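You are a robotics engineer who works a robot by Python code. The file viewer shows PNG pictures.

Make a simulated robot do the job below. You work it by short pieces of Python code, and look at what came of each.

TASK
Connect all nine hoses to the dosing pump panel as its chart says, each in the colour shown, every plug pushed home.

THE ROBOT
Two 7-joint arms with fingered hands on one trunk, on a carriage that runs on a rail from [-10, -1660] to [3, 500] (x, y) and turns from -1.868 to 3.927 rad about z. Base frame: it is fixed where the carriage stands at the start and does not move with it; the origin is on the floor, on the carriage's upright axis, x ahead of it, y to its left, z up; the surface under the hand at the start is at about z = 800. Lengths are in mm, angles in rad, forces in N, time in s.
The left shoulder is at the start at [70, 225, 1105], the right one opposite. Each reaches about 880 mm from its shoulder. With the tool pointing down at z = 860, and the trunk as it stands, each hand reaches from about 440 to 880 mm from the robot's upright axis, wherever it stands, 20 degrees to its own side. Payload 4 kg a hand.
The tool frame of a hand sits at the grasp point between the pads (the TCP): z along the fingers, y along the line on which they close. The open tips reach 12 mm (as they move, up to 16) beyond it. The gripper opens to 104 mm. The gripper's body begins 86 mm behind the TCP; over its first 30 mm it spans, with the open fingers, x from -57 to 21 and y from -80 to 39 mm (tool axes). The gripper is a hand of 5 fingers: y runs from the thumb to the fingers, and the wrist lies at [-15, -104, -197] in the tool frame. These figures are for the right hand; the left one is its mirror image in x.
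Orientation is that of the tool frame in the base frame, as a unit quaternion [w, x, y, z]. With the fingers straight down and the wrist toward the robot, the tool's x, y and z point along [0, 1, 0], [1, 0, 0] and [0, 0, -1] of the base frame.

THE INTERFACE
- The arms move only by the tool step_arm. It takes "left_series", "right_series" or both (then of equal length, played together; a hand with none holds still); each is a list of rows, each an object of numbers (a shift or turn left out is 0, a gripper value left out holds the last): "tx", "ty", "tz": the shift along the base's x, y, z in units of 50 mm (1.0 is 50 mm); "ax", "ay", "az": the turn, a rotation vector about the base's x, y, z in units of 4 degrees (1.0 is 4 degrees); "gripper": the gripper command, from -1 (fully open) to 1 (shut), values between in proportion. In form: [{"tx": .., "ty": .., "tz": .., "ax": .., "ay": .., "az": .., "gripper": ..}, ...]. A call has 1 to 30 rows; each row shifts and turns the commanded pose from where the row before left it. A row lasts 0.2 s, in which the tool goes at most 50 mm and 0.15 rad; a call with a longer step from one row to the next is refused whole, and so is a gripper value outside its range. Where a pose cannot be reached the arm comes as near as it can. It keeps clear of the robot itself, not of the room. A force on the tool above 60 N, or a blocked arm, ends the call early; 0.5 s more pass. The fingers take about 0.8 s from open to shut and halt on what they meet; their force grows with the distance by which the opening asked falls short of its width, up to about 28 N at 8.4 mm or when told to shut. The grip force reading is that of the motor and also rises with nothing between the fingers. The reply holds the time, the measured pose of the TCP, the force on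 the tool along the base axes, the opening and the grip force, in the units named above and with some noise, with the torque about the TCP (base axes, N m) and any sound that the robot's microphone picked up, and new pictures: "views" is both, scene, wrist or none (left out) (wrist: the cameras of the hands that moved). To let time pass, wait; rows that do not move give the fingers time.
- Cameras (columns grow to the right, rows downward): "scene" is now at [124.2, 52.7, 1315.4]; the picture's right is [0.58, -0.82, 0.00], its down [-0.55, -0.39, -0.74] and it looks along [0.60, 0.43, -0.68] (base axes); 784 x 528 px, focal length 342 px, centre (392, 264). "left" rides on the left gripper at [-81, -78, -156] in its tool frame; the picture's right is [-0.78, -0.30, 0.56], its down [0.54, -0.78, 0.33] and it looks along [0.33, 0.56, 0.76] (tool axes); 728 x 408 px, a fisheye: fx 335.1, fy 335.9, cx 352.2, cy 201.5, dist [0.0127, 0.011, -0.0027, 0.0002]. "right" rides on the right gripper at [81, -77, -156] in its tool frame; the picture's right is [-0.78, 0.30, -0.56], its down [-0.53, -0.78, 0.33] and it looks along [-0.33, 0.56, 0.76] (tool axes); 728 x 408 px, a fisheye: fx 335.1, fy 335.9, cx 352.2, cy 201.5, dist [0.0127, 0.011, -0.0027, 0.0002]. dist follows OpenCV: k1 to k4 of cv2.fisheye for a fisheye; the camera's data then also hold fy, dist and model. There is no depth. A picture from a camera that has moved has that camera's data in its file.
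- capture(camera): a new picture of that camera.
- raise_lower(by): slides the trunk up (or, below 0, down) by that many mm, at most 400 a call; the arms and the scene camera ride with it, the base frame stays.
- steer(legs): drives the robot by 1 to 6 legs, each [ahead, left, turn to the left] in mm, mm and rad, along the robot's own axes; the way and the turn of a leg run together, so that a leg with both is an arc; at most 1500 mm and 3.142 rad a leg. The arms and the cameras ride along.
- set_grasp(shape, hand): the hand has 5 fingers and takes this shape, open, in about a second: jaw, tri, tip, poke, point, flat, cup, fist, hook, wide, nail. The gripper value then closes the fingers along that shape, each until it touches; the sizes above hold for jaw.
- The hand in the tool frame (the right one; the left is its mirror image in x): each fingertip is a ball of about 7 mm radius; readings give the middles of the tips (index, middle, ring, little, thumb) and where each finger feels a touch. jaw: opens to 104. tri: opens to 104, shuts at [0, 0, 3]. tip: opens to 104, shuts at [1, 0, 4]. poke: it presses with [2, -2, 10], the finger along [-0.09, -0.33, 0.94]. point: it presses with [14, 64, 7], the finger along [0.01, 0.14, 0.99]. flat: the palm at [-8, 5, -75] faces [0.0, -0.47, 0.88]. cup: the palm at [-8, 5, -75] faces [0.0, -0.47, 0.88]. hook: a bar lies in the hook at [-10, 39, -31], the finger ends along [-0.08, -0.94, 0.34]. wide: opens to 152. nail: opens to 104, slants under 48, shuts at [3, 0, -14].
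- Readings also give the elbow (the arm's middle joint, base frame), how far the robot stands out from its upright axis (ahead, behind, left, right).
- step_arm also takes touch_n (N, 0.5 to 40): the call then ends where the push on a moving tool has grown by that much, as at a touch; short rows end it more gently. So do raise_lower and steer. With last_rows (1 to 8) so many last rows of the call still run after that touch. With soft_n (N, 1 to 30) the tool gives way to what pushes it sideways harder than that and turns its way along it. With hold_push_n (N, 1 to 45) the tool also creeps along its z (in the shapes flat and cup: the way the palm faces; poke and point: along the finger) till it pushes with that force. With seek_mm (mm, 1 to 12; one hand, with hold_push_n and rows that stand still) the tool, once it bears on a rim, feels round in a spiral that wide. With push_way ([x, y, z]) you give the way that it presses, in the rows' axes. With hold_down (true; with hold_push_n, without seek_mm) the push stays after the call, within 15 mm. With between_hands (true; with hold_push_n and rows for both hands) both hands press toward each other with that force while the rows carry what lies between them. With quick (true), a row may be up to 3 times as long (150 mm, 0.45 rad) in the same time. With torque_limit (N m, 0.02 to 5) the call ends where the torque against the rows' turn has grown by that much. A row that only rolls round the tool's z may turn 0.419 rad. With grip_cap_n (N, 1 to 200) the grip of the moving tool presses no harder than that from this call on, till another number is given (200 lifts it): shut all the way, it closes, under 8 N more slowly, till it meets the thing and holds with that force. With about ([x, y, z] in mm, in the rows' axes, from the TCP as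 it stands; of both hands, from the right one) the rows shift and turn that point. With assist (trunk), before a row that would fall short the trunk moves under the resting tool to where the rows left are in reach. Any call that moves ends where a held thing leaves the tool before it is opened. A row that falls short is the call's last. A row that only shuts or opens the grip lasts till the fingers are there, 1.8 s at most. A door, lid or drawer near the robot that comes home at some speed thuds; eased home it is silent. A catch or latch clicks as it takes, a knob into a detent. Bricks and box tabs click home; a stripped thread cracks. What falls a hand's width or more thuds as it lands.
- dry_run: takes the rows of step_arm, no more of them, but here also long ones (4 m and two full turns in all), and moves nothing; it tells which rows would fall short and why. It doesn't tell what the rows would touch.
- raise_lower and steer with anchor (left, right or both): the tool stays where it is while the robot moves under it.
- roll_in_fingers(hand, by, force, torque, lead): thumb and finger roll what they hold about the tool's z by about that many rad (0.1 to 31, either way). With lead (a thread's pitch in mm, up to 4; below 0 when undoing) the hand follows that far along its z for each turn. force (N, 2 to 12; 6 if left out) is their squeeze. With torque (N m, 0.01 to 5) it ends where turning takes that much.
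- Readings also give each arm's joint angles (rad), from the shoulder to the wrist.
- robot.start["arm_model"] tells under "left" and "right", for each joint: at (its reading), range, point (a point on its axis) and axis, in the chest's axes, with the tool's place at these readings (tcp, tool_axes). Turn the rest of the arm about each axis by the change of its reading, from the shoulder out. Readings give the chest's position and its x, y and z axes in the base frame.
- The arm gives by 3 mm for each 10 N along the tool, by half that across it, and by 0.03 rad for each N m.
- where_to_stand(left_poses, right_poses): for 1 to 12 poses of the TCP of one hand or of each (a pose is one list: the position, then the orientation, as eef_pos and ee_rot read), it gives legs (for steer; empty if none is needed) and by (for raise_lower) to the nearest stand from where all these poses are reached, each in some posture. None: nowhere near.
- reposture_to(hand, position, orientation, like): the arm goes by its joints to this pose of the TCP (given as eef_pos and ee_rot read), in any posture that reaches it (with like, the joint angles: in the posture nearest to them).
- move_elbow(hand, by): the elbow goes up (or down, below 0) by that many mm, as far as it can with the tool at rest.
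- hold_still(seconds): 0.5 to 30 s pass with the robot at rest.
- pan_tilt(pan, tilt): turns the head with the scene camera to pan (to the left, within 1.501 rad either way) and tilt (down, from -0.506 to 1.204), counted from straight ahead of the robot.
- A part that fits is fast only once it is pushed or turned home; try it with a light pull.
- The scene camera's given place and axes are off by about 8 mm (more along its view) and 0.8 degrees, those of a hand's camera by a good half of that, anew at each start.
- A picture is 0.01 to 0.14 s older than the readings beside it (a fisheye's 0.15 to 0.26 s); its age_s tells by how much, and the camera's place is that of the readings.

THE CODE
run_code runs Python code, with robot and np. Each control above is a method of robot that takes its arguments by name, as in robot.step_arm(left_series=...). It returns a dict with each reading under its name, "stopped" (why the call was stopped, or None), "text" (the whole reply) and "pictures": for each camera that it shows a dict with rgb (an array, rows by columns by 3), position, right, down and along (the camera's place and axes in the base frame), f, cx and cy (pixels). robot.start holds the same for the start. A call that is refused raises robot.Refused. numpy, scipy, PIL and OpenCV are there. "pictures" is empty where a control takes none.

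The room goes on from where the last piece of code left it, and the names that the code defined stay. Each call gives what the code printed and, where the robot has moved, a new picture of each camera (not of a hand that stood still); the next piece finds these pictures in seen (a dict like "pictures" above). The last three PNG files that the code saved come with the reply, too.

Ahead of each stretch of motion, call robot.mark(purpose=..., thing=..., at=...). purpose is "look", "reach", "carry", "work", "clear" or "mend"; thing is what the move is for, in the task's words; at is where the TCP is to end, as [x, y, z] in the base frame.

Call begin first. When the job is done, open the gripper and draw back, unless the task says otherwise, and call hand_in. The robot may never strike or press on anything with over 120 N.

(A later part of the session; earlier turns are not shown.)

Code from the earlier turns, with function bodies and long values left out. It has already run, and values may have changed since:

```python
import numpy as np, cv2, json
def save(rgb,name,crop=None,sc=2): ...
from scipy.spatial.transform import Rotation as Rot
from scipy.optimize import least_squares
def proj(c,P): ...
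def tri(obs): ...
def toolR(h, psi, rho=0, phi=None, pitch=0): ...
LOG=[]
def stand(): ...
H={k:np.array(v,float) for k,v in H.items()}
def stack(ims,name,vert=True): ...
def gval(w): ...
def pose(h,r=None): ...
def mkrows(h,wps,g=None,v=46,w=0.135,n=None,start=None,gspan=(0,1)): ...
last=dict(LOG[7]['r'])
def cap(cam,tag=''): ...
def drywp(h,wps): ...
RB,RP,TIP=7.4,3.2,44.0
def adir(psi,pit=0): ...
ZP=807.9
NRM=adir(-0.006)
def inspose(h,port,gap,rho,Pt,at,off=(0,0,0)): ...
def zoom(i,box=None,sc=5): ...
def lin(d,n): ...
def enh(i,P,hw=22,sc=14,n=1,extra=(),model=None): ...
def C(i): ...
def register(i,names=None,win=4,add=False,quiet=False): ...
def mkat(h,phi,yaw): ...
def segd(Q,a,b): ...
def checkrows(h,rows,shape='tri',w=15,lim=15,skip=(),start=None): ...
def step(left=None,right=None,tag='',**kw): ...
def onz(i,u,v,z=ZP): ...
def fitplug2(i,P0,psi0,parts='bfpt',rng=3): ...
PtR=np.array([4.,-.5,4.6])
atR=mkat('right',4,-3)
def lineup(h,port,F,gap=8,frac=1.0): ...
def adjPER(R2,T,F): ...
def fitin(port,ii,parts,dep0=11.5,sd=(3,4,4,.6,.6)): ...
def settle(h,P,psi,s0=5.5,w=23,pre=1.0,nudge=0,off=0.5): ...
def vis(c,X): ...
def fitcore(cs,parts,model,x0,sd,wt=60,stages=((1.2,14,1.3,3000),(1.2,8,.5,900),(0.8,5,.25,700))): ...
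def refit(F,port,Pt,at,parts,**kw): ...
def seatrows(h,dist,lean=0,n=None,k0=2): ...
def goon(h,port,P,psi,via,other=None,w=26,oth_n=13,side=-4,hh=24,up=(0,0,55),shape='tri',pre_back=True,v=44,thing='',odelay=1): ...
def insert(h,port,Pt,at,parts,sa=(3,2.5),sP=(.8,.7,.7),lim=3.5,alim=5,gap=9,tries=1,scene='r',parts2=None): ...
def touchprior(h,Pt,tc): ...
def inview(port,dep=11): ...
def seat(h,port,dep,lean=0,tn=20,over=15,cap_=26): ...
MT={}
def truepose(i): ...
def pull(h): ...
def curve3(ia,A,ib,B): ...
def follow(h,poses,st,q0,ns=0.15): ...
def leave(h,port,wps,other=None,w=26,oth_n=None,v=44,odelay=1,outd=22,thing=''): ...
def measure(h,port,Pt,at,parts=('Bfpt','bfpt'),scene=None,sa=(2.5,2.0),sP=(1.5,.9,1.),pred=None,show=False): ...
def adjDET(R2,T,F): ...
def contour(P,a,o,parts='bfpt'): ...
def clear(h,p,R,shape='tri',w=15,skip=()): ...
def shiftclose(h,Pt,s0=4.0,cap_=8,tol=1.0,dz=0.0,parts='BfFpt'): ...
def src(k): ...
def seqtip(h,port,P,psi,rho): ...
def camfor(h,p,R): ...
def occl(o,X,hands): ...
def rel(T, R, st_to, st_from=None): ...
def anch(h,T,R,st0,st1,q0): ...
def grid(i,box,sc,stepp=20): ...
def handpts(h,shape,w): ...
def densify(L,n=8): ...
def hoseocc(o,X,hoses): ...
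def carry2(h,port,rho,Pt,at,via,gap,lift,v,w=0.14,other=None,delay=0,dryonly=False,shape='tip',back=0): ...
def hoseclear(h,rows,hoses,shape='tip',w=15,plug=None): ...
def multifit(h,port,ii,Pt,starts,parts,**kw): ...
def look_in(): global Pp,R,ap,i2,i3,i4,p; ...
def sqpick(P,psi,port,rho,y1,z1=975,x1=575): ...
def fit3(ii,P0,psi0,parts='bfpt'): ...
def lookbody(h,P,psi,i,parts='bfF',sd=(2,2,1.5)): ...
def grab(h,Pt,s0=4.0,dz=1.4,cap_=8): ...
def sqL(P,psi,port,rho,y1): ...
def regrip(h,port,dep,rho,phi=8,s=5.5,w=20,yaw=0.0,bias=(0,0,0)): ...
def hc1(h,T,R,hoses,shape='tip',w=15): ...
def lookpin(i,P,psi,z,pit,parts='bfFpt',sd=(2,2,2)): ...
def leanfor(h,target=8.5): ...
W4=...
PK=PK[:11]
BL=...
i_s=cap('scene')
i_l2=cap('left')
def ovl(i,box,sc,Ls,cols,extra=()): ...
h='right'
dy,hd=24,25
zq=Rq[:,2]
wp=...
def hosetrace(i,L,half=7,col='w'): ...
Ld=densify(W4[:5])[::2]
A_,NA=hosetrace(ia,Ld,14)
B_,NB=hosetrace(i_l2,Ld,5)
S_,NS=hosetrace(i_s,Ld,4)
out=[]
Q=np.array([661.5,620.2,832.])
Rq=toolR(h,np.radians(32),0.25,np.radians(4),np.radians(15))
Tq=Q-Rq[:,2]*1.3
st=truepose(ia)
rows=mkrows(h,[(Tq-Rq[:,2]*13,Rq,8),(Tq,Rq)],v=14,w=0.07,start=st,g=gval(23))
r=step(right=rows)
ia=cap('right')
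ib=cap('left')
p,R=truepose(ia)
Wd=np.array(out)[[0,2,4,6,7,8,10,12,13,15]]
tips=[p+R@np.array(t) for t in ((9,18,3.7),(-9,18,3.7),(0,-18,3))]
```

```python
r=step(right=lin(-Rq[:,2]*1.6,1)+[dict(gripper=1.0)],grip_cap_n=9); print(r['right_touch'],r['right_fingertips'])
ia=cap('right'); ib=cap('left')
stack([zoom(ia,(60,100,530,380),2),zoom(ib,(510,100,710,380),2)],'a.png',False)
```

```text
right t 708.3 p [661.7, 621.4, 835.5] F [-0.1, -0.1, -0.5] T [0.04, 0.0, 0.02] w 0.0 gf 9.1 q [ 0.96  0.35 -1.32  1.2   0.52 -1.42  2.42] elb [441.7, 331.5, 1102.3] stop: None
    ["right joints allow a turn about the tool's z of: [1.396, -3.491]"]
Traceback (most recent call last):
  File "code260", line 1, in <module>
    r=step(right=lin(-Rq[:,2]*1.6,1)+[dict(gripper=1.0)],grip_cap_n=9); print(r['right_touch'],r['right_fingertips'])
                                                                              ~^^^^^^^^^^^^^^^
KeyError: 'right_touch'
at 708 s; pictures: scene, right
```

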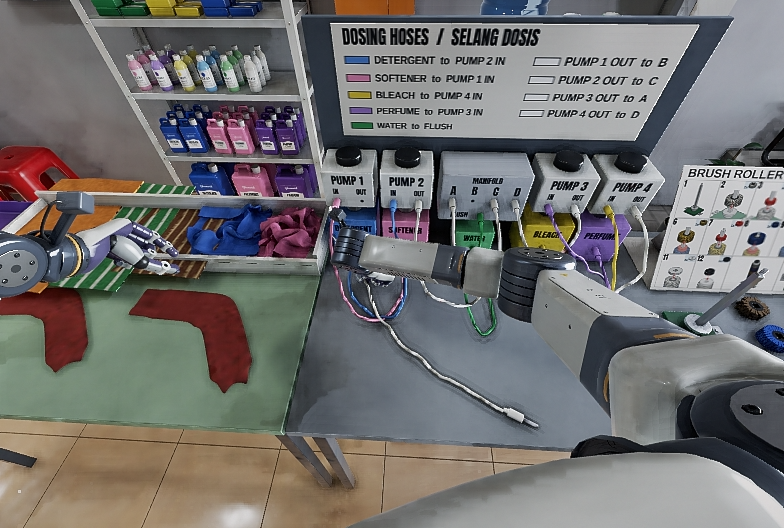

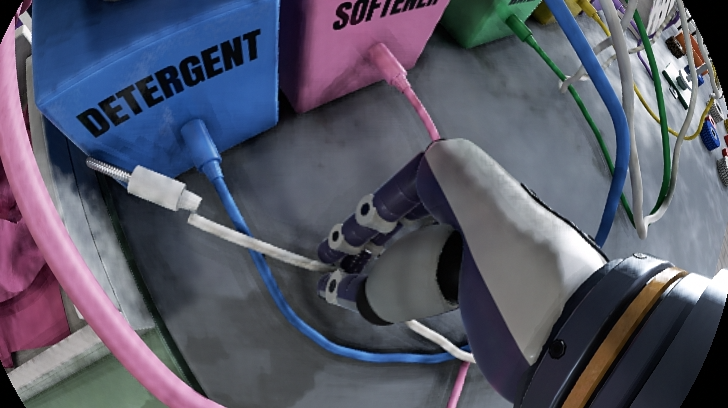

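```python
print(r['text'])
ia=cap('right'); ib=cap('left'); ic=cap('scene')
stack([zoom(ia,(60,100,530,380),3)],'a.png',False); stack([zoom(ib,(510,100,710,380),4),zoom(ic,(310,190,450,370),5)],'b.png',False)
```

```text
time: 708.3
left_eef_pos: [499.5, 924.0, 1066.1]
left_ee_rot: [0.234, 0.494, 0.825, -0.141]
left_ft_force: [-0.7, -0.2, -0.3]
left_wrist_torque: [-0.02, -0.04, 0.01]
left_gripper_width: 24.0
left_finger_force: 0.0
left_shape: tip
left_fingertips: [[-0.1, 19.5, 4.0], [8.8, -3.7, -46.3], [25.3, -7.1, -54.7], [35.7, -8.2, -62.2], [-0.3, -20.9, 3.1]]
left_joint angles: [0.88, 0.89, -0.81, 1.759, 1.07, -1.002, 0.956]
left_elbow: [47.9, 1037.0, 1152.4]
right_eef_pos: [661.7, 621.4, 835.5]
right_ee_rot: [-0.166, 0.938, 0.279, 0.124]
right_ft_force: [-0.1, -0.1, -0.5]
right_wrist_torque: [0.04, 0.0, 0.02]
right_gripper_width: 0.0
right_finger_force: 9.1
right_shape: tri
right_fingertips: [[8.7, 3.0, 4.0], [-8.4, 4.2, 6.1], [-25.3, -7.2, -55.5], [-35.7, -7.6, -61.9], [0.9, -13.7, 4.9]]
right_joint angles: [0.956, 0.353, -1.319, 1.201, 0.518, -1.417, 2.419]
right_elbow: [441.7, 331.5, 1102.3]
right joints allow a turn about the tool's z of: [1.396, -3.491]
trunk travel left (down, up): [-783.0, 157.0]
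robot x, y, heading: [-1.1, 496.9, 0.408]
stands out: [676.0, 1063.0, 561.0, 2231.0]
chest position: [2.7, 497.2, 1288.1]
chest axes: [[0.9193, 0.3934, 0.0], [-0.3934, 0.9193, 0.0], [0.0, 0.0, 1.0]]
head pan, tilt: [-0.351, 0.848]
at 710 s; pictures: a.png, b.png
```

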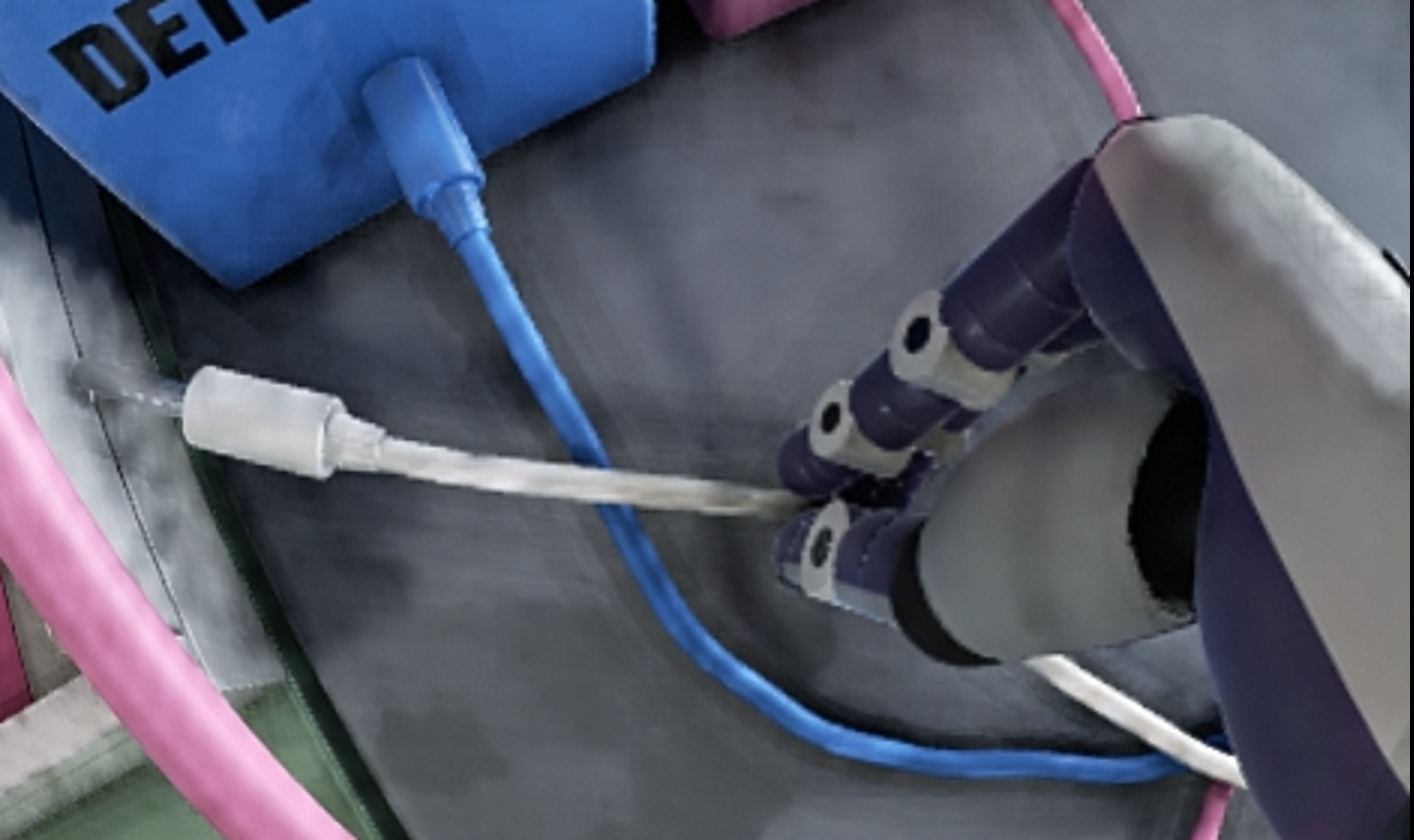

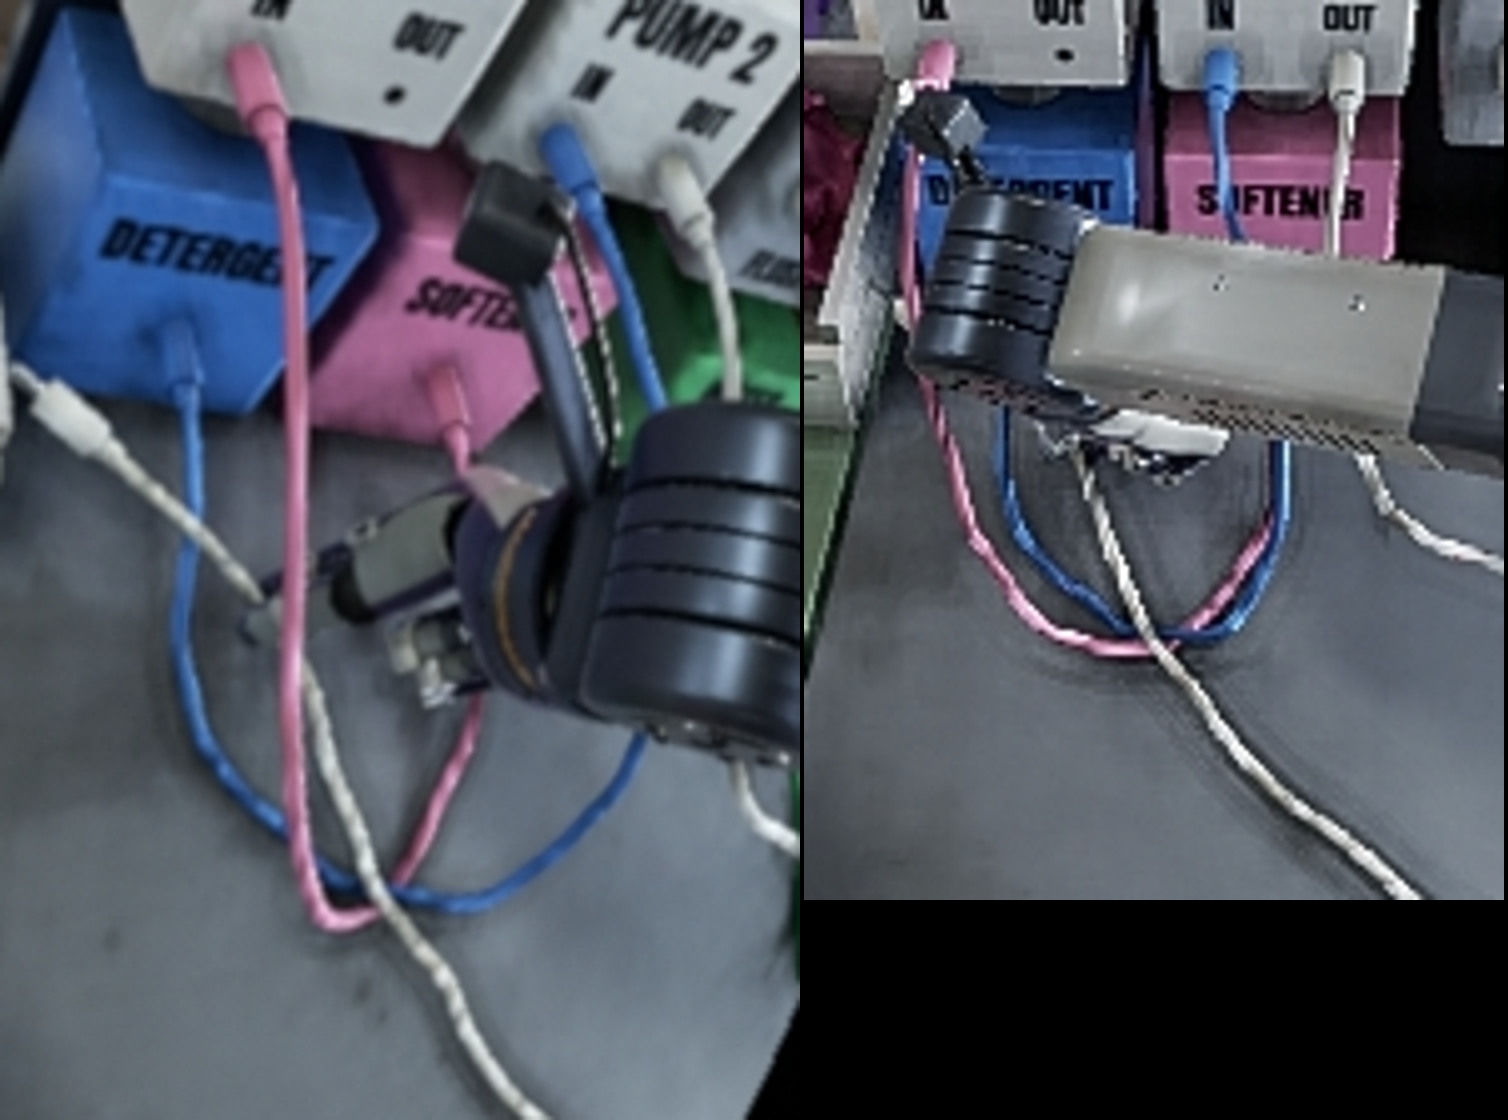

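```python
print(LOG[i_s]['r']['right_fingertips'],LOG[i_s]['r']['right_finger_force'],LOG[i_s]['r']['right_gripper_width'])
register(ib,win=3); register(ic,win=3)
A=np.array([(380,452),(450,468),(520,478),(600,486),(680,494),(760,502)])/3+[60,100]-.33
B=np.array([(105,455),(140,487),(180,522),(220,560),(255,597)])/4+[510,100]-.37
Wn=curve3(ia,A,ib,B); p,R=truepose(ia); print(np.round(Wn,1)); print(np.round((Wn-p)@R,1))
A2=np.array([(1045,660),(1100,697),(1170,742),(1235,775)])/3+[60,100]-.33
B2=np.array([(305,680),(320,740),(345,810),(375,890),(410,945)])/4+[510,100]-.37
Wm=curve3(ia,A2,ib,B2); print(np.round(Wm,1)); print(np.round((Wm-p)@R,1))
print(tri([(C(ia),265/3+60-.33,420/3+100-.33),(C(ib),72/4+510-.37,420/4+100-.37)]))
stack([enh(ia,p+R@[5,-4,4],45,8,n=3),enh(ib,p+R@[5,-4,4],30,12,n=3)],'a.png',False)
```

```text
[[8.7, 3.3, 2.9], [-9.1, 1.6, 3.2], [-25.4, -7.6, -58.2], [-36.6, -7.2, -63.9], [0.5, -5.2, 2.0]] 8.0 0.1
  reg 411 left ['1O'] shift [-0.16 -0.45  0.26] rot [0.04 0.42 0.08] rms 0.03
  reg 412 scene ['1O', 'B'] shift [ 0.03 -0.09 -0.06] rot [-0.04  0.11  0.1 ] rms 0.03
[[709.5 693.6 844. ]
 [700.5 683.4 843.6]
 [692.8 673.1 842.6]
 [684.5 661.2 840.5]
 [676.1 649.2 838. ]
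 [667.4 636.9 834.6]]
[[ 77.8 -32.1  26.3]
 [ 65.4 -29.   21.5]
 [ 53.8 -24.9  17.5]
 [ 40.7 -19.7  13.7]
 [ 27.3 -14.3  10.3]
 [ 13.2  -8.7   7.5]]
[[608.2 603.5 822. ]
 [593.7 597.4 820.5]
 [573.7 588.6 817.4]
 [555.9 579.4 816.3]]
[[ -55.3  -12.7   -1.9]
 [ -70.5  -15.7   -4.8]
 [ -92.   -19.2   -8.1]
 [-111.2  -21.7  -13.1]]
(array([725.09, 710.56, 846.45]), [array([-0., -0.]), array([0., 0.])])
at 710 s; pictures: a.png
```

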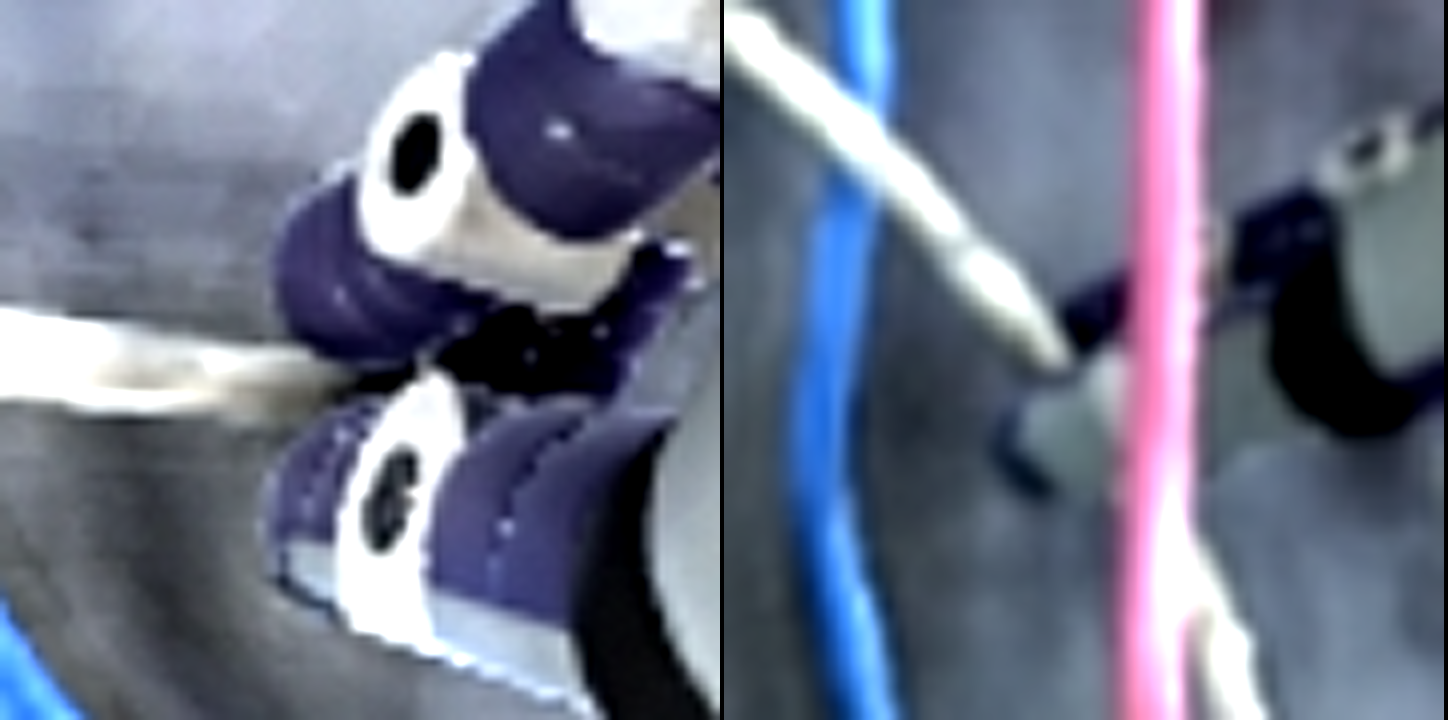

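```python
p,R=truepose(ia)
Pw=np.array([725.1,710.6,846.4]); aw=adir(np.radians(48),0.03)
ext=np.vstack([densify(np.vstack([Wn[::-1],Pw])),[Pw+aw*s for s in (10,20,30,39)]]); EXT=(ext-p)@R; ER=np.r_[[4]*(len(EXT)-6),8,8,8,4,4,4][:len(EXT)]
print(np.round(EXT[[0,-5,-1]]))
def extclear(rows,start=None):
    p,R=pose(h) if start is None else start; o=[]
    for x in rows:
        p=p+50*np.array([x.get(k,0) for k in('tx','ty','tz')]); R=Rot.from_rotvec(np.radians(4*np.array([x.get(k,0) for k in('ax','ay','az')]))).as_matrix()@R
        Qx=p+EXT@R.T; d=[int((np.linalg.norm(Qx[:,None]-densify(L)[None],axis=2).min(1)-ER-4).min()) for L in (PK,BL)]
        d.append(int((segd(Qx,H['DET'],H['DET']-NRM*40)-8-ER).min())); d.append(int(772-Qx[:,0].max()))
        o.append(np.r_[p.round(),Qx[-1].round(),d,hc1(h,p,R,[PK,BL],'tri',6),round(np.linalg.norm(p-[357,298,808]))])
    return np.array(o).astype(int)
rad=np.radians
def Rw(hd,rho=.25,pit=15): return toolR(h,rad(hd),rho,rad(4),rad(pit))
wp=[(np.array([640,608,860.]),Rw(22,.25,17),20),(np.array([608,600,915.]),Rw(-2,.25,17),30),(np.array([560,592,975.]),Rw(0,.25,17),30),(np.array([515,600,975.]),Rw(22,.2,15),40),(np.array([478,680,900.]),Rw(42,.1,10),50),(np.array([474,694,822.]),Rw(44,.05,4))]
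rows=mkrows(h,wp,v=30,w=0.11); np.set_printoptions(linewidth=200); print(extclear(rows)); checkrows(h,rows,'tri',6,lim=25)
```

```text
[[ 13.  -9.   7.]
 [ 97. -37.  32.]
 [135. -46.  46.]]
[[657 619 841 752 734 854  89   2  25  20  34  19 440]
 [648 613 851 751 721 867  80  12  21  21  34  10 431]
 [637 608 866 750 704 883  70  24  23  21  36   9 422]
 [628 605 880 751 689 897  62  36  32  20  40  18 416]
 [620 603 894 751 673 911  58  50  44  20  44  22 412]
 [607 600 914 745 656 931  54  72  65  26  49  25 407]
 [590 597 937 730 647 954  44  76  92  41  60  36 401]
 [572 594 959 711 647 976  36  77 116  61  78  57 396]
 [551 594 973 685 660 988  26  92 134  87  95  76 390]
 [536 596 975 663 676 988  21 107 144 109 102  86 386]
 [524 601 972 641 694 983  24 116 153 130 104  94 383]
 [512 612 963 619 717 971  37 128 163 153  97 100 383]
 [501 631 946 598 745 949  56 142 176 174  81 108 388]
 [491 651 927 579 773 926  75 140 193 193  70 117 396]
 [483 669 905 562 796 899  80 140 209 210  66 120 404]
 [478 682 880 550 813 868  87 139 221 221  59 112 409]
 [476 689 852 545 820 834  92 136 229 226  51 101 411]
 [475 692 832 543 824 809  97 135 234 229  49  95 412]
 [474 694 822 542 825 797 101 136 237 230  49  93 413]]
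  rows 19 ['right hand would fall short: row 7, 8, 9 (row 7: joint 6, 7 at its end (1 is at the shoulder); short by 4.0 mm and 0.0 rad; another posture of the arm reaches the last pose; with assist the robot looks for a place from which the rows are in reach)'] near: {}
at 710 s; pictures: scene
```

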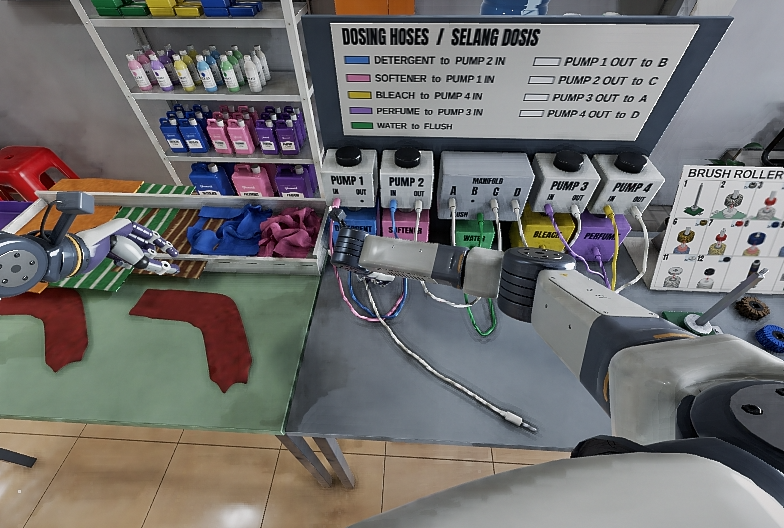

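```python
ic=cap('scene'); register(ic,win=3,quiet=True); a_=onz(ic,512,418.5); b_=onz(ic,534,429); print(a_,b_)
PR,psR,s_=fitplug2(ic,a_,np.arctan2(*(b_-a_)[1::-1]),rng=4); print(PR,np.degrees(psR),s_,'tip',PR+adir(psR)*TIP, onz(ic,533,446.5,800))
wp1=[(np.array([645,612,862.]),Rw(22,.27,18),20),(np.array([615,606,917.]),Rw(0,.36,20),30),(np.array([570,602,975.]),Rw(2,.45,22))]
rows=mkrows(h,wp1,v=24,w=0.1); print(extclear(rows)); checkrows(h,rows,'tri',6,lim=25)
wp2=[(np.array([525,612,978.]),Rw(24,.3,18),40),(np.array([482,684,900.]),Rw(42,.1,12),50),(np.array([476,696,835.]),Rw(44,.05,8))]
drywp(h,[(w[0],w[1]) for w in wp1+wp2])
```

```text
[345.31 306.43 807.9 ] [328.26 268.57 807.9 ]
[346.56 304.91 807.9 ] -116.7680402149748 0.6907318042471736 tip [326.74 265.63 807.9 ] [299.94 274.26 800.  ]
[[ 658  620  841  753  735  855   90    2   25   19   34   20  442]
 [ 652  616  852  753  725  869   81   13   23   18   34   12  435]
 [ 643  612  867  754  710  888   70   28   27   18   35    9  428]
 [ 634  610  882  754  696  906   61   44   39   17   40   15  424]
 [ 626  608  897  753  682  924   54   60   55   18   43   22  420]
 [ 614  606  917  747  669  947   39   82   77   25   46   26  416]
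 [ 600  605  936  734  663  969   25   84  101   37   53   32  412]
 [ 585  603  955  718  663  991   21   86  126   54   67   45  409]
 [ 575  602  968  706  664 1007   29   91  144   65   79   57  407]
 [ 570  602  975  701  664 1014   35   94  153   71   86   64  407]]
  rows 10 ['every row is in reach'] near: {}
['every row is in reach']
at 710 s; pictures: scene
```

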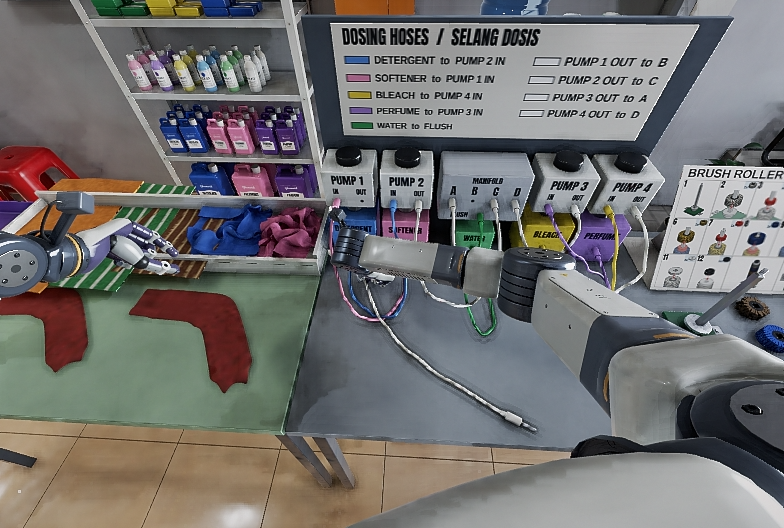

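```python
wp1=[(np.array([649,617,864.]),Rw(20,.27,18),20),(np.array([622,616,921.]),Rw(-6,.38,21),30),(np.array([582,616,992.]),Rw(-3,.47,23))]
rows=mkrows(h,wp1,v=22,w=0.1); print(extclear(rows))
if checkrows(h,rows,'tri',6,lim=25):
    robot.mark(purpose="mend",thing="white hose whose plug slipped",at=[582.,616.,992.])
    r=step(right=rows); print(r['right_fingertips'])
    ia=cap('right'); ib=cap('left'); ic=cap('scene'); save(LOG[ib]['c']['rgb'],'a.png',sc=1.5)
```

```text
[[ 660  621  840  754  736  854   91    1   25   18   33   22  444]
 [ 656  619  849  757  729  866   84   10   24   15   33   17  441]
 [ 650  618  862  760  717  882   74   22   25   11   30   14  437]
 [ 644  617  875  763  705  899   65   36   33    9   31   17  434]
 [ 638  617  888  764  693  914   58   50   44    7   34   25  432]
 [ 632  616  901  764  680  930   52   65   58    7   36   30  431]
 [ 623  616  918  760  667  950   39   85   78   11   39   33  429]
 [ 613  616  936  752  661  972   28   87  100   20   42   39  428]
 [ 603  616  955  741  662  992   21   86  122   31   52   47  428]
 [ 593  616  973  729  664 1013   29   91  144   43   66   59  429]
 [ 586  616  986  721  666 1028   41   97  159   51   77   70  430]
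 [ 582  616  992  716  666 1035   47  101  167   55   83   75  431]]
  rows 12 ['right hand would fall short: row 12 (row 12: joint 6, 7 at its end (1 is at the shoulder); short by 8.0 mm and 0.0 rad; another posture of the arm reaches the last pose; with assist the robot looks for a place from which the rows are in reach)'] near: {}
at 710 s; pictures: scene
```

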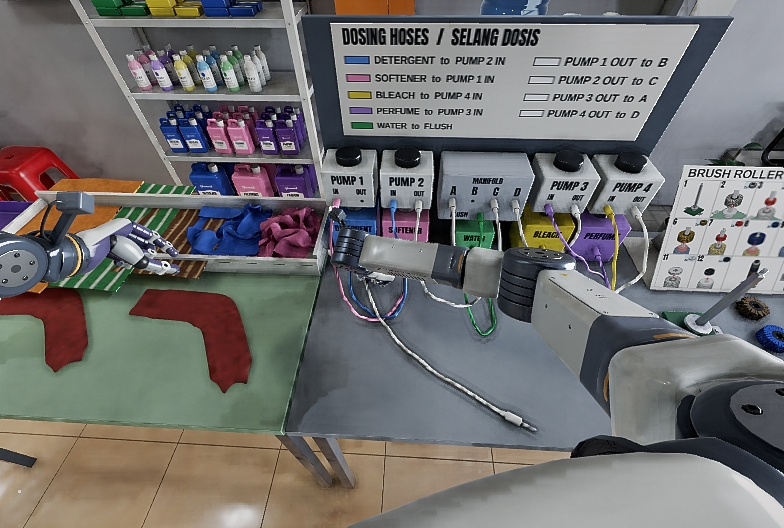

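```python
wp1=[(np.array([645,616,864.]),Rw(20,.27,18),20),(np.array([615,617,921.]),Rw(-5,.38,21),30),(np.array([584,619,974.]),Rw(-2,.47,23))]
rows=mkrows(h,wp1,v=22,w=0.1); print(extclear(rows))
if checkrows(h,rows,'tri',6,lim=25):
    robot.mark(purpose="mend",thing="white hose whose plug slipped",at=[584.,619.,974.])
    r=step(right=rows); print(r['right_fingertips'])
    ia=cap('right'); ib=cap('left'); ic=cap('scene'); save(LOG[ib]['c']['rgb'],'a.png',sc=1.5)
```

```text
[[ 659  621  840  753  736  854   90    1   26   18   33   21  443]
 [ 654  619  849  755  728  866   83   10   24   17   33   16  439]
 [ 646  617  862  757  716  882   72   23   26   15   30   14  434]
 [ 639  616  875  758  705  899   63   37   34   14   31   18  431]
 [ 632  616  888  758  693  915   54   51   46   13   35   27  428]
 [ 625  617  902  757  681  931   48   67   60   14   35   31  427]
 [ 616  617  919  752  670  952   35   86   81   20   37   36  426]
 [ 605  618  937  743  666  973   21   91  103   29   41   43  425]
 [ 595  618  955  731  668  995   16   92  125   41   52   52  425]
 [ 588  619  968  722  671 1009   24   96  141   50   63   61  426]
 [ 584  619  974  718  672 1017   30   99  149   54   68   65  427]]
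  rows 11 ['every row is in reach'] near: {}
right t 713.0 p [583.5, 616.3, 972.2] F [-0.2, -0.1, 0.2] T [0.01, 0.02, 0.0] w 0.0 gf 8.3 q [ 0.89  0.38 -1.06  1.73  0.46 -1.98  3.01] elb [434.9, 318.1, 1095.0] stop: None
    ["right joints allow a turn about the tool's z of: [0.0, -6.283]"]
[[7.6, 1.5, 3.9], [-6.8, 4.3, 5.2], [-25.7, -5.3, -65.3], [-36.8, -4.5, -70.6], [0.3, -12.9, 4.5]]
at 713 s; pictures: scene, right, a.png
```

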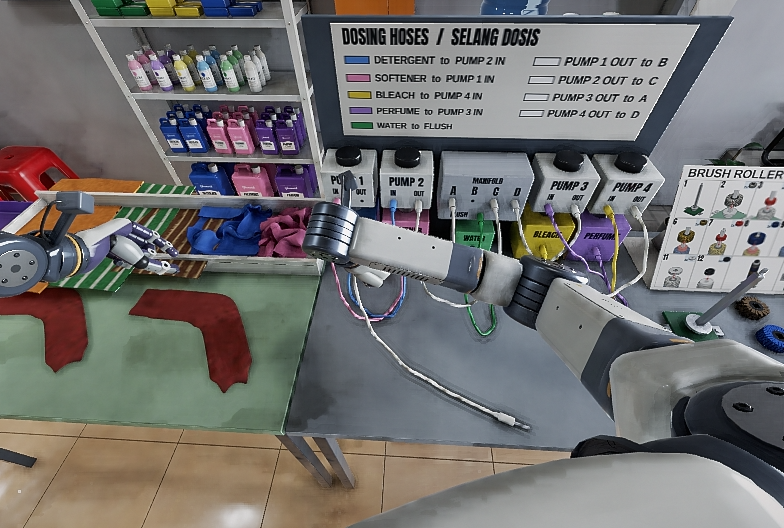

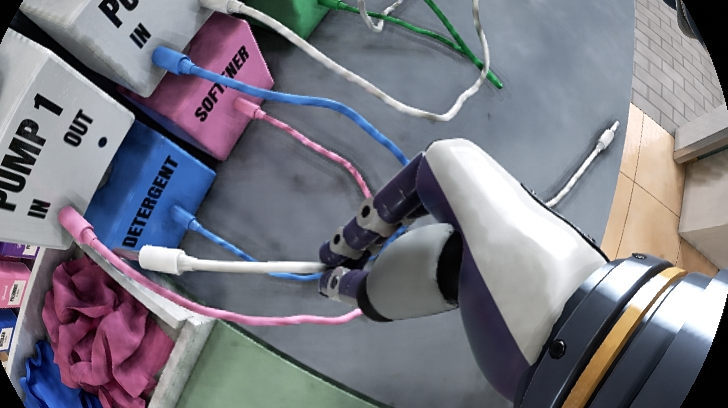

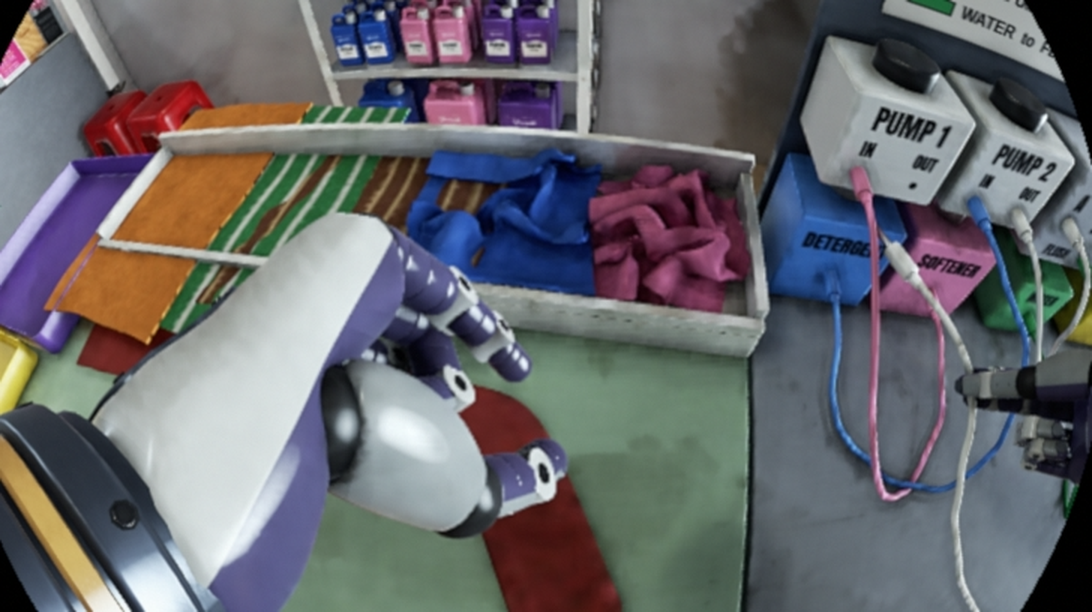

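```python
register(ia,win=6); register(ib,win=3); register(ic,win=3)
Pb,e=tri([(C(ia),160,258),(C(ib),899/1.5,257/1.5)]); Pe,e2=tri([(C(ia),190,263),(C(ib),917/1.5,280/1.5)]); print(Pb,e,Pe,e2)
d=Pb-Pe; x,s=fitcore([C(ia),C(ib)],['bf','bfpt'],lambda x,j:(np.array(x[:3]),adir(rad(x[3]),rad(x[4]))),np.r_[Pb,np.degrees(np.arctan2(d[1],d[0])),np.degrees(np.arcsin(d[2]/np.linalg.norm(d)))],np.array([3,3,3,6,6.]),wt=100); print(x,s)
Pw=x[:3]; aw=adir(rad(x[3]),rad(x[4])); p,R=truepose(ia); print(R.T@(Pw-p),R.T@aw)
stack([enh(ia,Pw,45,6,model=(Pw,aw)),enh(ib,Pw,30,9,model=(Pw,aw))],'a.png',False)
a_=onz(ic,506,418.5); b_=onz(ic,530,428); PR,psR,s_=fitplug2(ic,a_,np.arctan2(*(b_-a_)[1::-1]),rng=4); print(PR,np.degrees(psR),s_)
```

```text
reg 414 right ['1O'] shift [-0.3   0.75 -0.28] rot [-0.26  0.01 -0.24] rms 0.03
  reg 415 left ['1O'] shift [-0.23 -0.55  0.28] rot [0.02 0.5  0.13] rms 0.04
  reg 416 scene ['1O', 'B'] shift [ 0.07 -0.13 -0.09] rot [-0.04  0.15  0.1 ] rms 0.04
[684.18 671.85 980.63] [array([-1.4, -0.3]), array([0.1, 0.8])] [662.27 662.52 982.79] [array([-1. , -0.2]), array([0.1, 0.5])]
[681.47 671.22 980.83  23.84  -3.45] [0.63 0.41]
[ 88.45 -37.35  58.31] [ 0.77 -0.21  0.61]
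[344.83 318.22 807.9 ] -110.93547157589508 0.665486808579902
at 713 s; pictures: a.png
```

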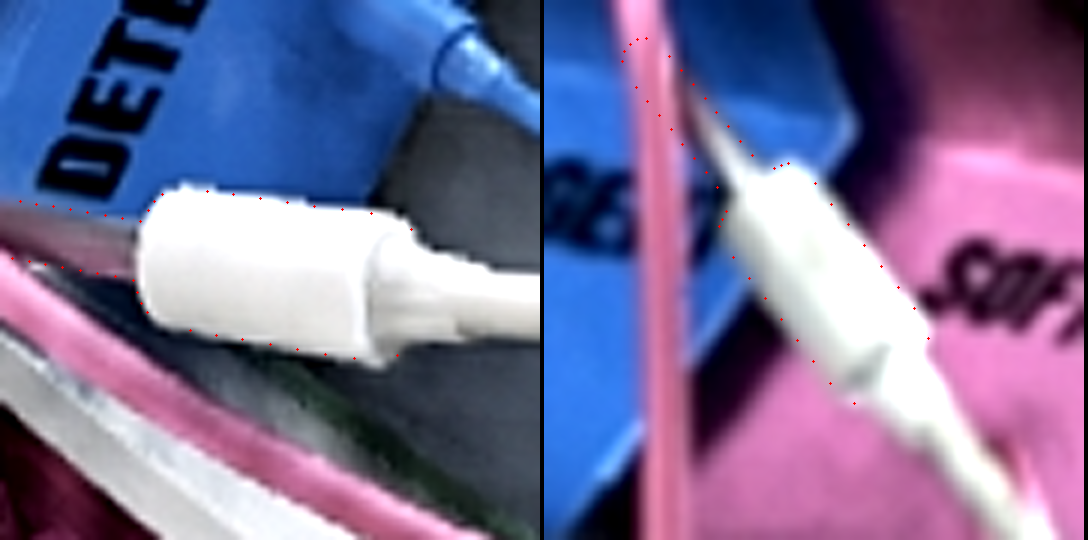

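```python
ext=np.vstack([densify(np.vstack([p+R@[0,-5,4.5],Pw-aw*25,Pw])),[Pw+aw*s for s in (10,20,30,43)]]); EXT=(ext-p)@R; ER=np.r_[[4]*(len(EXT)-6),8,8,8,4,4,4][:len(EXT)]
wp2=[(np.array([545,606,968.]),Rw(2,.45,24),20),(np.array([505,632,960.]),Rw(24,.34,22),40),(np.array([484,680,895.]),Rw(38,.2,17),40),(np.array([481,687,838.]),Rw(39,.12,13))]
rows=mkrows(h,wp2,v=24,w=0.1); print(extclear(rows)); checkrows(h,rows,'tri',6,lim=25)
st=stand(); q_=np.array(last['right_joint angles'])
for P_,ps in (((535,780),60),((535,780),70),((520,760),50)):
    P_=np.array([*P_,ZP]); ps=rad(ps)
    seq=[pose(h)]+[(w[0],w[1]) for w in wp2]+[(P_+[-10,-20,50],toolR(h,ps)),(P_+[0,-4,4],toolR(h,ps)),(P_+[-10,-10,60],toolR(h,ps-.15,0.15,pitch=0.12)),(np.array([500,660,975.]),toolR(h,0.5,.47,pitch=.3)),(np.array([608,630,993.]),toolR(h,0.1,.55,pitch=.2)),inspose(h,'1O',45,.55,PtR,atR),inspose(h,'1O',-33,.55,PtR,mkat(h,12,0))]
    print(follow(h,seq,st,q_)[::2])
```

```text
[[576 614 971 713 687 977  -1 102 119  59  73  66 418]
 [561 610 970 696 687 976  -2 105 122  76  81  71 407]
 [541 611 967 669 698 973   3 113 131 103  88  81 396]
 [528 617 965 648 715 968  20 122 142 123  88  89 394]
 [518 624 961 629 732 961  37 131 156 143  87  97 395]
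 [508 634 954 609 751 949  54 140 170 162  82 104 396]
 [499 647 939 591 771 929  68 143 184 181  73 111 399]
 [493 660 922 577 789 906  74 138 196 194  66 116 403]
 [488 671 904 566 803 882  77 135 206 205  62 114 407]
 [484 680 883 559 813 855  81 132 214 213  56 106 409]
 [482 684 861 556 816 828  82 127 218 216  47  96 409]
 [481 686 846 555 817 808  84 125 221 216  43  91 409]
 [481 687 838 555 817 799  85 125 223 217  42  88 409]]
  rows 13 ['every row is in reach'] near: {}
(array([0.  , 0.03, 0.07, 0.17, 0.21, 0.17, 0.2 , 0.01, 0.01, 0.08, 0.28]), array([ 477.,  388., 1209.]))
(array([0.  , 0.03, 0.07, 0.17, 0.23, 0.24, 0.27, 0.  , 0.  , 0.08, 0.28]), array([ 477.,  388., 1209.]))
(array([ 0.  ,  0.03,  0.07,  0.17,  0.16,  0.16,  0.16, -0.02, -0.01,  0.06,  0.27]), array([ 477.,  389., 1207.]))
at 713 s; pictures: scene
```

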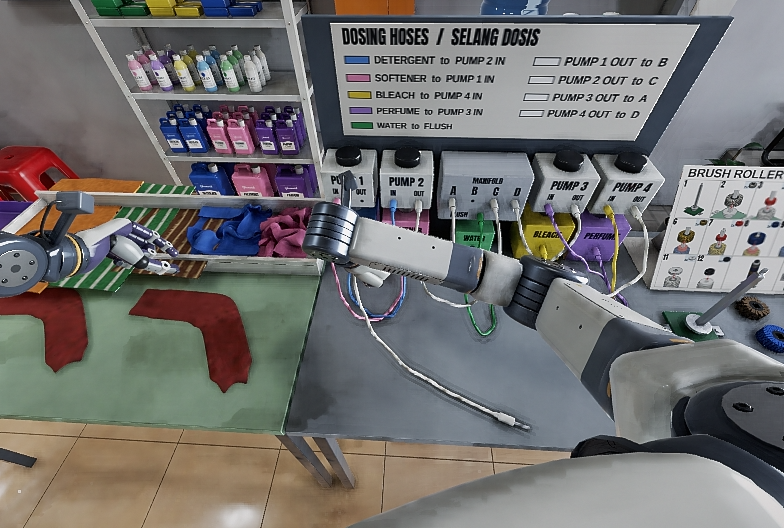

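```python
wp2=[(np.array([544,597,968.]),Rw(1,.45,24),20),(np.array([503,626,960.]),Rw(22,.34,22),40),(np.array([482,680,895.]),Rw(39,.2,17),40),(np.array([478,687,845.]),Rw(41,.12,14),15),(np.array([478,687,820.]),Rw(41,.08,11))]
rows=mkrows(h,wp2,v=24,w=0.1); print(extclear(rows))
pl,Rl=pose('left'); SL=handpts('left','tip',24); QL=pl+SL[:,:3]@Rl.T; SR=handpts(h,'tri',6)
print([round((np.linalg.norm((w[0]+SR[:,:3]@w[1].T)[:,None]-QL[None],axis=2)-SR[:,3,None]-SL[None,:,3]).min()) for w in wp2+[(np.array([535,780,880.]),toolR(h,rad(62)))]])
if checkrows(h,rows,'tri',6,lim=25):
    robot.mark(purpose="mend",thing="white hose whose plug slipped",at=[478.,687.,820.])
    r=step(right=rows); print(r['right_fingertips'],[l for l in r['text'].split('\n') if 'heard' in l])
    ia=cap('right'); ib=cap('left'); ic=cap('scene'); save(LOG[ib]['c']['rgb'],'a.png',sc=1.5)
```

```text
[[576 613 971 713 685 977   0 101 119  58  74  65 417]
 [562 606 970 698 680 977   3 100 120  73  83  68 404]
 [541 602 967 672 685 973   1 106 127  99  92  77 390]
 [527 609 965 650 703 968  11 116 138 121  94  86 388]
 [516 617 962 631 722 961  31 126 151 141  91  95 388]
 [506 628 954 611 742 950  47 136 165 160  86 102 390]
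 [498 641 941 593 763 931  63 142 180 179  77 109 394]
 [492 655 925 578 783 909  74 139 194 194  68 115 399]
 [486 668 907 565 800 886  78 136 206 207  64 116 405]
 [482 679 888 555 813 861  83 134 217 217  59 109 409]
 [480 684 866 550 818 834  85 131 223 222  51 100 409]
 [478 687 844 548 820 806  86 127 227 223  45  92 409]
 [478 687 828 548 818 784  88 125 230 223  43  87 408]
 [478 687 820 548 817 774  90 125 232 223  42  85 408]]
[232, 223, 161, 139, 135, 9]
  rows 14 ['every row is in reach'] near: {}
right t 716.3 p [478.3, 689.2, 819.9] F [-0.1, -0.8, 0.5] T [-0.03, -0.01, -0.03] w 0.0 gf 9.0 q [ 0.85  0.13 -1.49  1.43  0.36 -1.8   2.63] elb [400.9, 394.6, 1065.0] stop: None
    ["right joints allow a turn about the tool's z of: [0.873, -6.283]"]
[[7.6, 1.5, 3.9], [-6.8, 4.3, 5.2], [-25.7, -5.3, -65.3], [-36.8, -4.5, -70.6], [1.4, -11.6, 5.9]] []
at 716 s; pictures: scene, right, a.png
```

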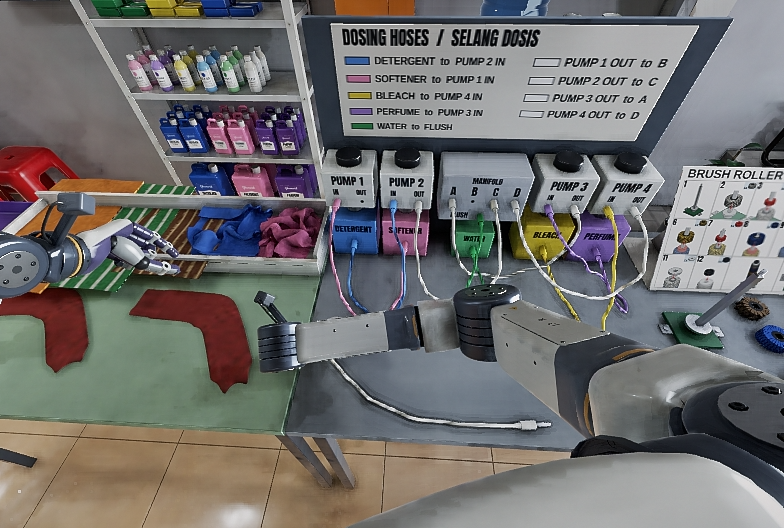

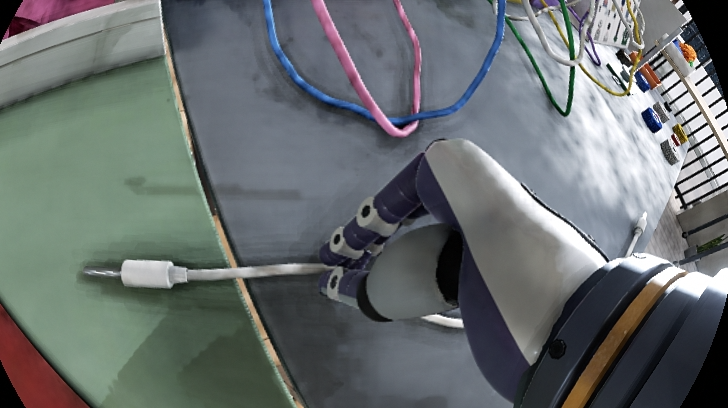

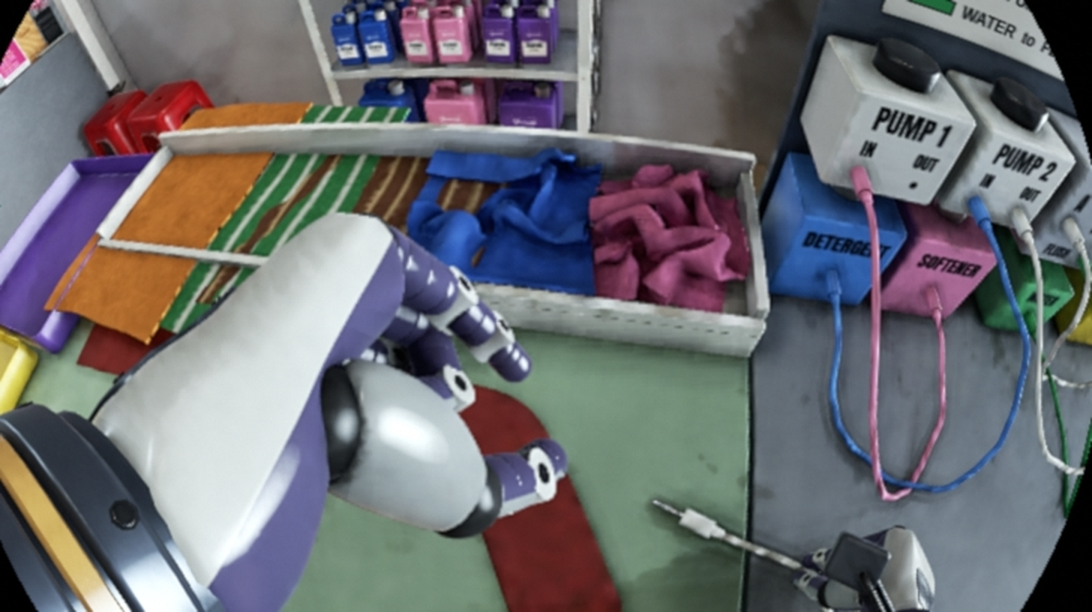

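```python
a_=onz(ia,146,273); b_=onz(ia,88,271); P,psi,s_=fitplug2(ia,a_,np.arctan2(*(b_-a_)[1::-1])); print(P,np.degrees(psi),s_)
print(C(ib)['position'],np.linalg.norm(C(ib)['position']-H['1O']))
hl='left'; port='1O'; Ti,Ri=inspose(h,port,9,.55,PtR,atR); Ti45,_=inspose(h,port,45,.55,PtR,atR); Th,Rh=inspose(h,port,-33,.55,PtR,mkat(h,12,0))
X=[H[port]-NRM*s for s in (0,9,20,35,42)]
pl,Rl=pose(hl); ql=np.array(last['left_joint angles']); rng=np.random.default_rng(1); m_,Rm_=MT[hl]; res=[]; st=stand()
SRs=np.vstack([np.c_[T_+SR[:,:3]@R_.T,SR[:,3]] for T_,R_ in ((Ti,Ri),(Ti45,Ri),(Th,Rh),(np.array([608,630,993.]),toolR(h,.1,.55,pitch=.2)),(np.array([510,660,960.]),toolR(h,.5,.45,pitch=.3)))])
for k in range(60000):
    Rn=Rot.from_rotvec(rng.normal(size=3)*.55).as_matrix()@Rl; cp=np.array([rng.uniform(560,700),rng.uniform(800,900),rng.uniform(1030,1150)]); Rc=Rn@Rm_; v=Rc.T@(H[port]-NRM*20-cp); dist=np.linalg.norm(v); th=np.arccos(v[2]/dist); u=335*th*v[:2]/np.linalg.norm(v[:2])
    if not(70<u[0]<260 and -140<u[1]<90): continue
    T=cp-Rn@m_; Qn=T+SL[:,:3]@Rn.T
    dR=(np.linalg.norm(Qn[:,None]-SRs[None,:,:3],axis=2)-SL[:,3,None]-SRs[None,:,3]).min()
    if dR<60: continue
    cl=min(x[0] for x in clear(hl,T,Rn,'tip',24).values())
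    if cl<55 or hc1(hl,T,Rn,[PK],'tip',24)[0]<35: continue
    res.append((np.linalg.norm(Rot.from_matrix(Rn@Rl.T).as_rotvec())*120+dist+0.6*(cp[2]-1030),T,Rn,cp,u,dist,dR,cl))
res.sort(key=lambda r:r[0]); print(len(res)); good=[]
for r_ in res[:150]:
    o=occl(r_[3],X,[(h,Ti,Ri,'tri',15),(hl,r_[1],r_[2],'tip',24)]); o2=hoseocc(r_[3],X,[np.vstack([H['1I'],PK])])
    if min(o[:4])<4 or min(o2)<10: continue
    ms,qs,el=follow(hl,[(pl,Rl),(r_[1],r_[2])],st,ql)
    if ms.min()<0.08: continue
    good.append(r_); print(round(r_[0]),r_[1].round(),'cam',r_[3].round(),r_[4].round(),round(r_[5]),round(r_[6]),r_[7],o,o2,ms,np.round(qs[-1],2),'turn %.2f'%np.linalg.norm(Rot.from_matrix(r_[2]@Rl.T).as_rotvec()))
    if len(good)>7: break
```

```text
[519.21 794.82 807.9 ] 65.49181848432961 0.4141736411191913
[ 430.81  899.02 1235.32] 501.4847450244894
2539
342 [731. 789. 951.] cam [ 614.  812. 1101.] [235.  39.] 256 133 69.0 [29, 23, 15, 4, -2] [27, 28, 30, 32, 33] [0.44] [ 1.01  0.03 -0.76  0.5   1.59 -0.48 -0.07] turn 0.37
343 [701. 799. 938.] cam [ 605.  819. 1103.] [246.  -4.] 267 139 62.0 [29, 23, 15, 4, -2] [27, 28, 29, 31, 32] [0.55] [ 0.99  0.15 -0.89  0.7   1.38 -0.57  0.3 ] turn 0.27
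346 [698. 795. 946.] cam [ 635.  802. 1127.] [233. -69.] 251 130 68.0 [30, 25, 18, 6, 0] [33, 33, 34, 36, 37] [0.29] [ 1.19 -0.02 -0.9   0.33  1.4  -0.83  0.02] turn 0.30
347 [688. 796. 939.] cam [ 616.  818. 1115.] [248. -12.] 266 139 62.0 [30, 24, 16, 5, -1] [29, 30, 31, 33, 34] [0.56] [ 1.02  0.16 -0.93  0.73  1.28 -0.69  0.52] turn 0.25
349 [746. 787. 969.] cam [ 627.  804. 1118.] [228.  34.] 252 130 62.0 [30, 25, 17, 5, -1] [31, 32, 33, 35, 36] [0.09] [ 1.19 -0.11 -0.61  0.12  1.69 -0.59 -0.51] turn 0.37
350 [693. 814. 939.] cam [ 626.  810. 1119.] [ 248. -101.] 257 138 62.0 [30, 25, 17, 5, -1] [30, 31, 32, 34, 35] [0.31] [ 1.19  0.01 -0.91  0.35  1.39 -0.83 -0.04] turn 0.33
352 [722. 788. 954.] cam [ 630.  813. 1121.] [232.  60.] 259 129 73.0 [31, 26, 18, 6, 0] [30, 31, 32, 34, 35] [0.49] [ 1.03  0.09 -0.89  0.64  1.31 -0.55  0.5 ] turn 0.32
352 [748. 788. 977.] cam [ 634.  801. 1130.] [228.  56.] 253 129 63.0 [30, 25, 18, 6, 0] [33, 34, 35, 37, 38] [0.31] [ 1.13 -0.04 -0.75  0.35  1.56 -0.54 -0.16] turn 0.32
at 716 s; pictures: none, as the robot has not moved
```

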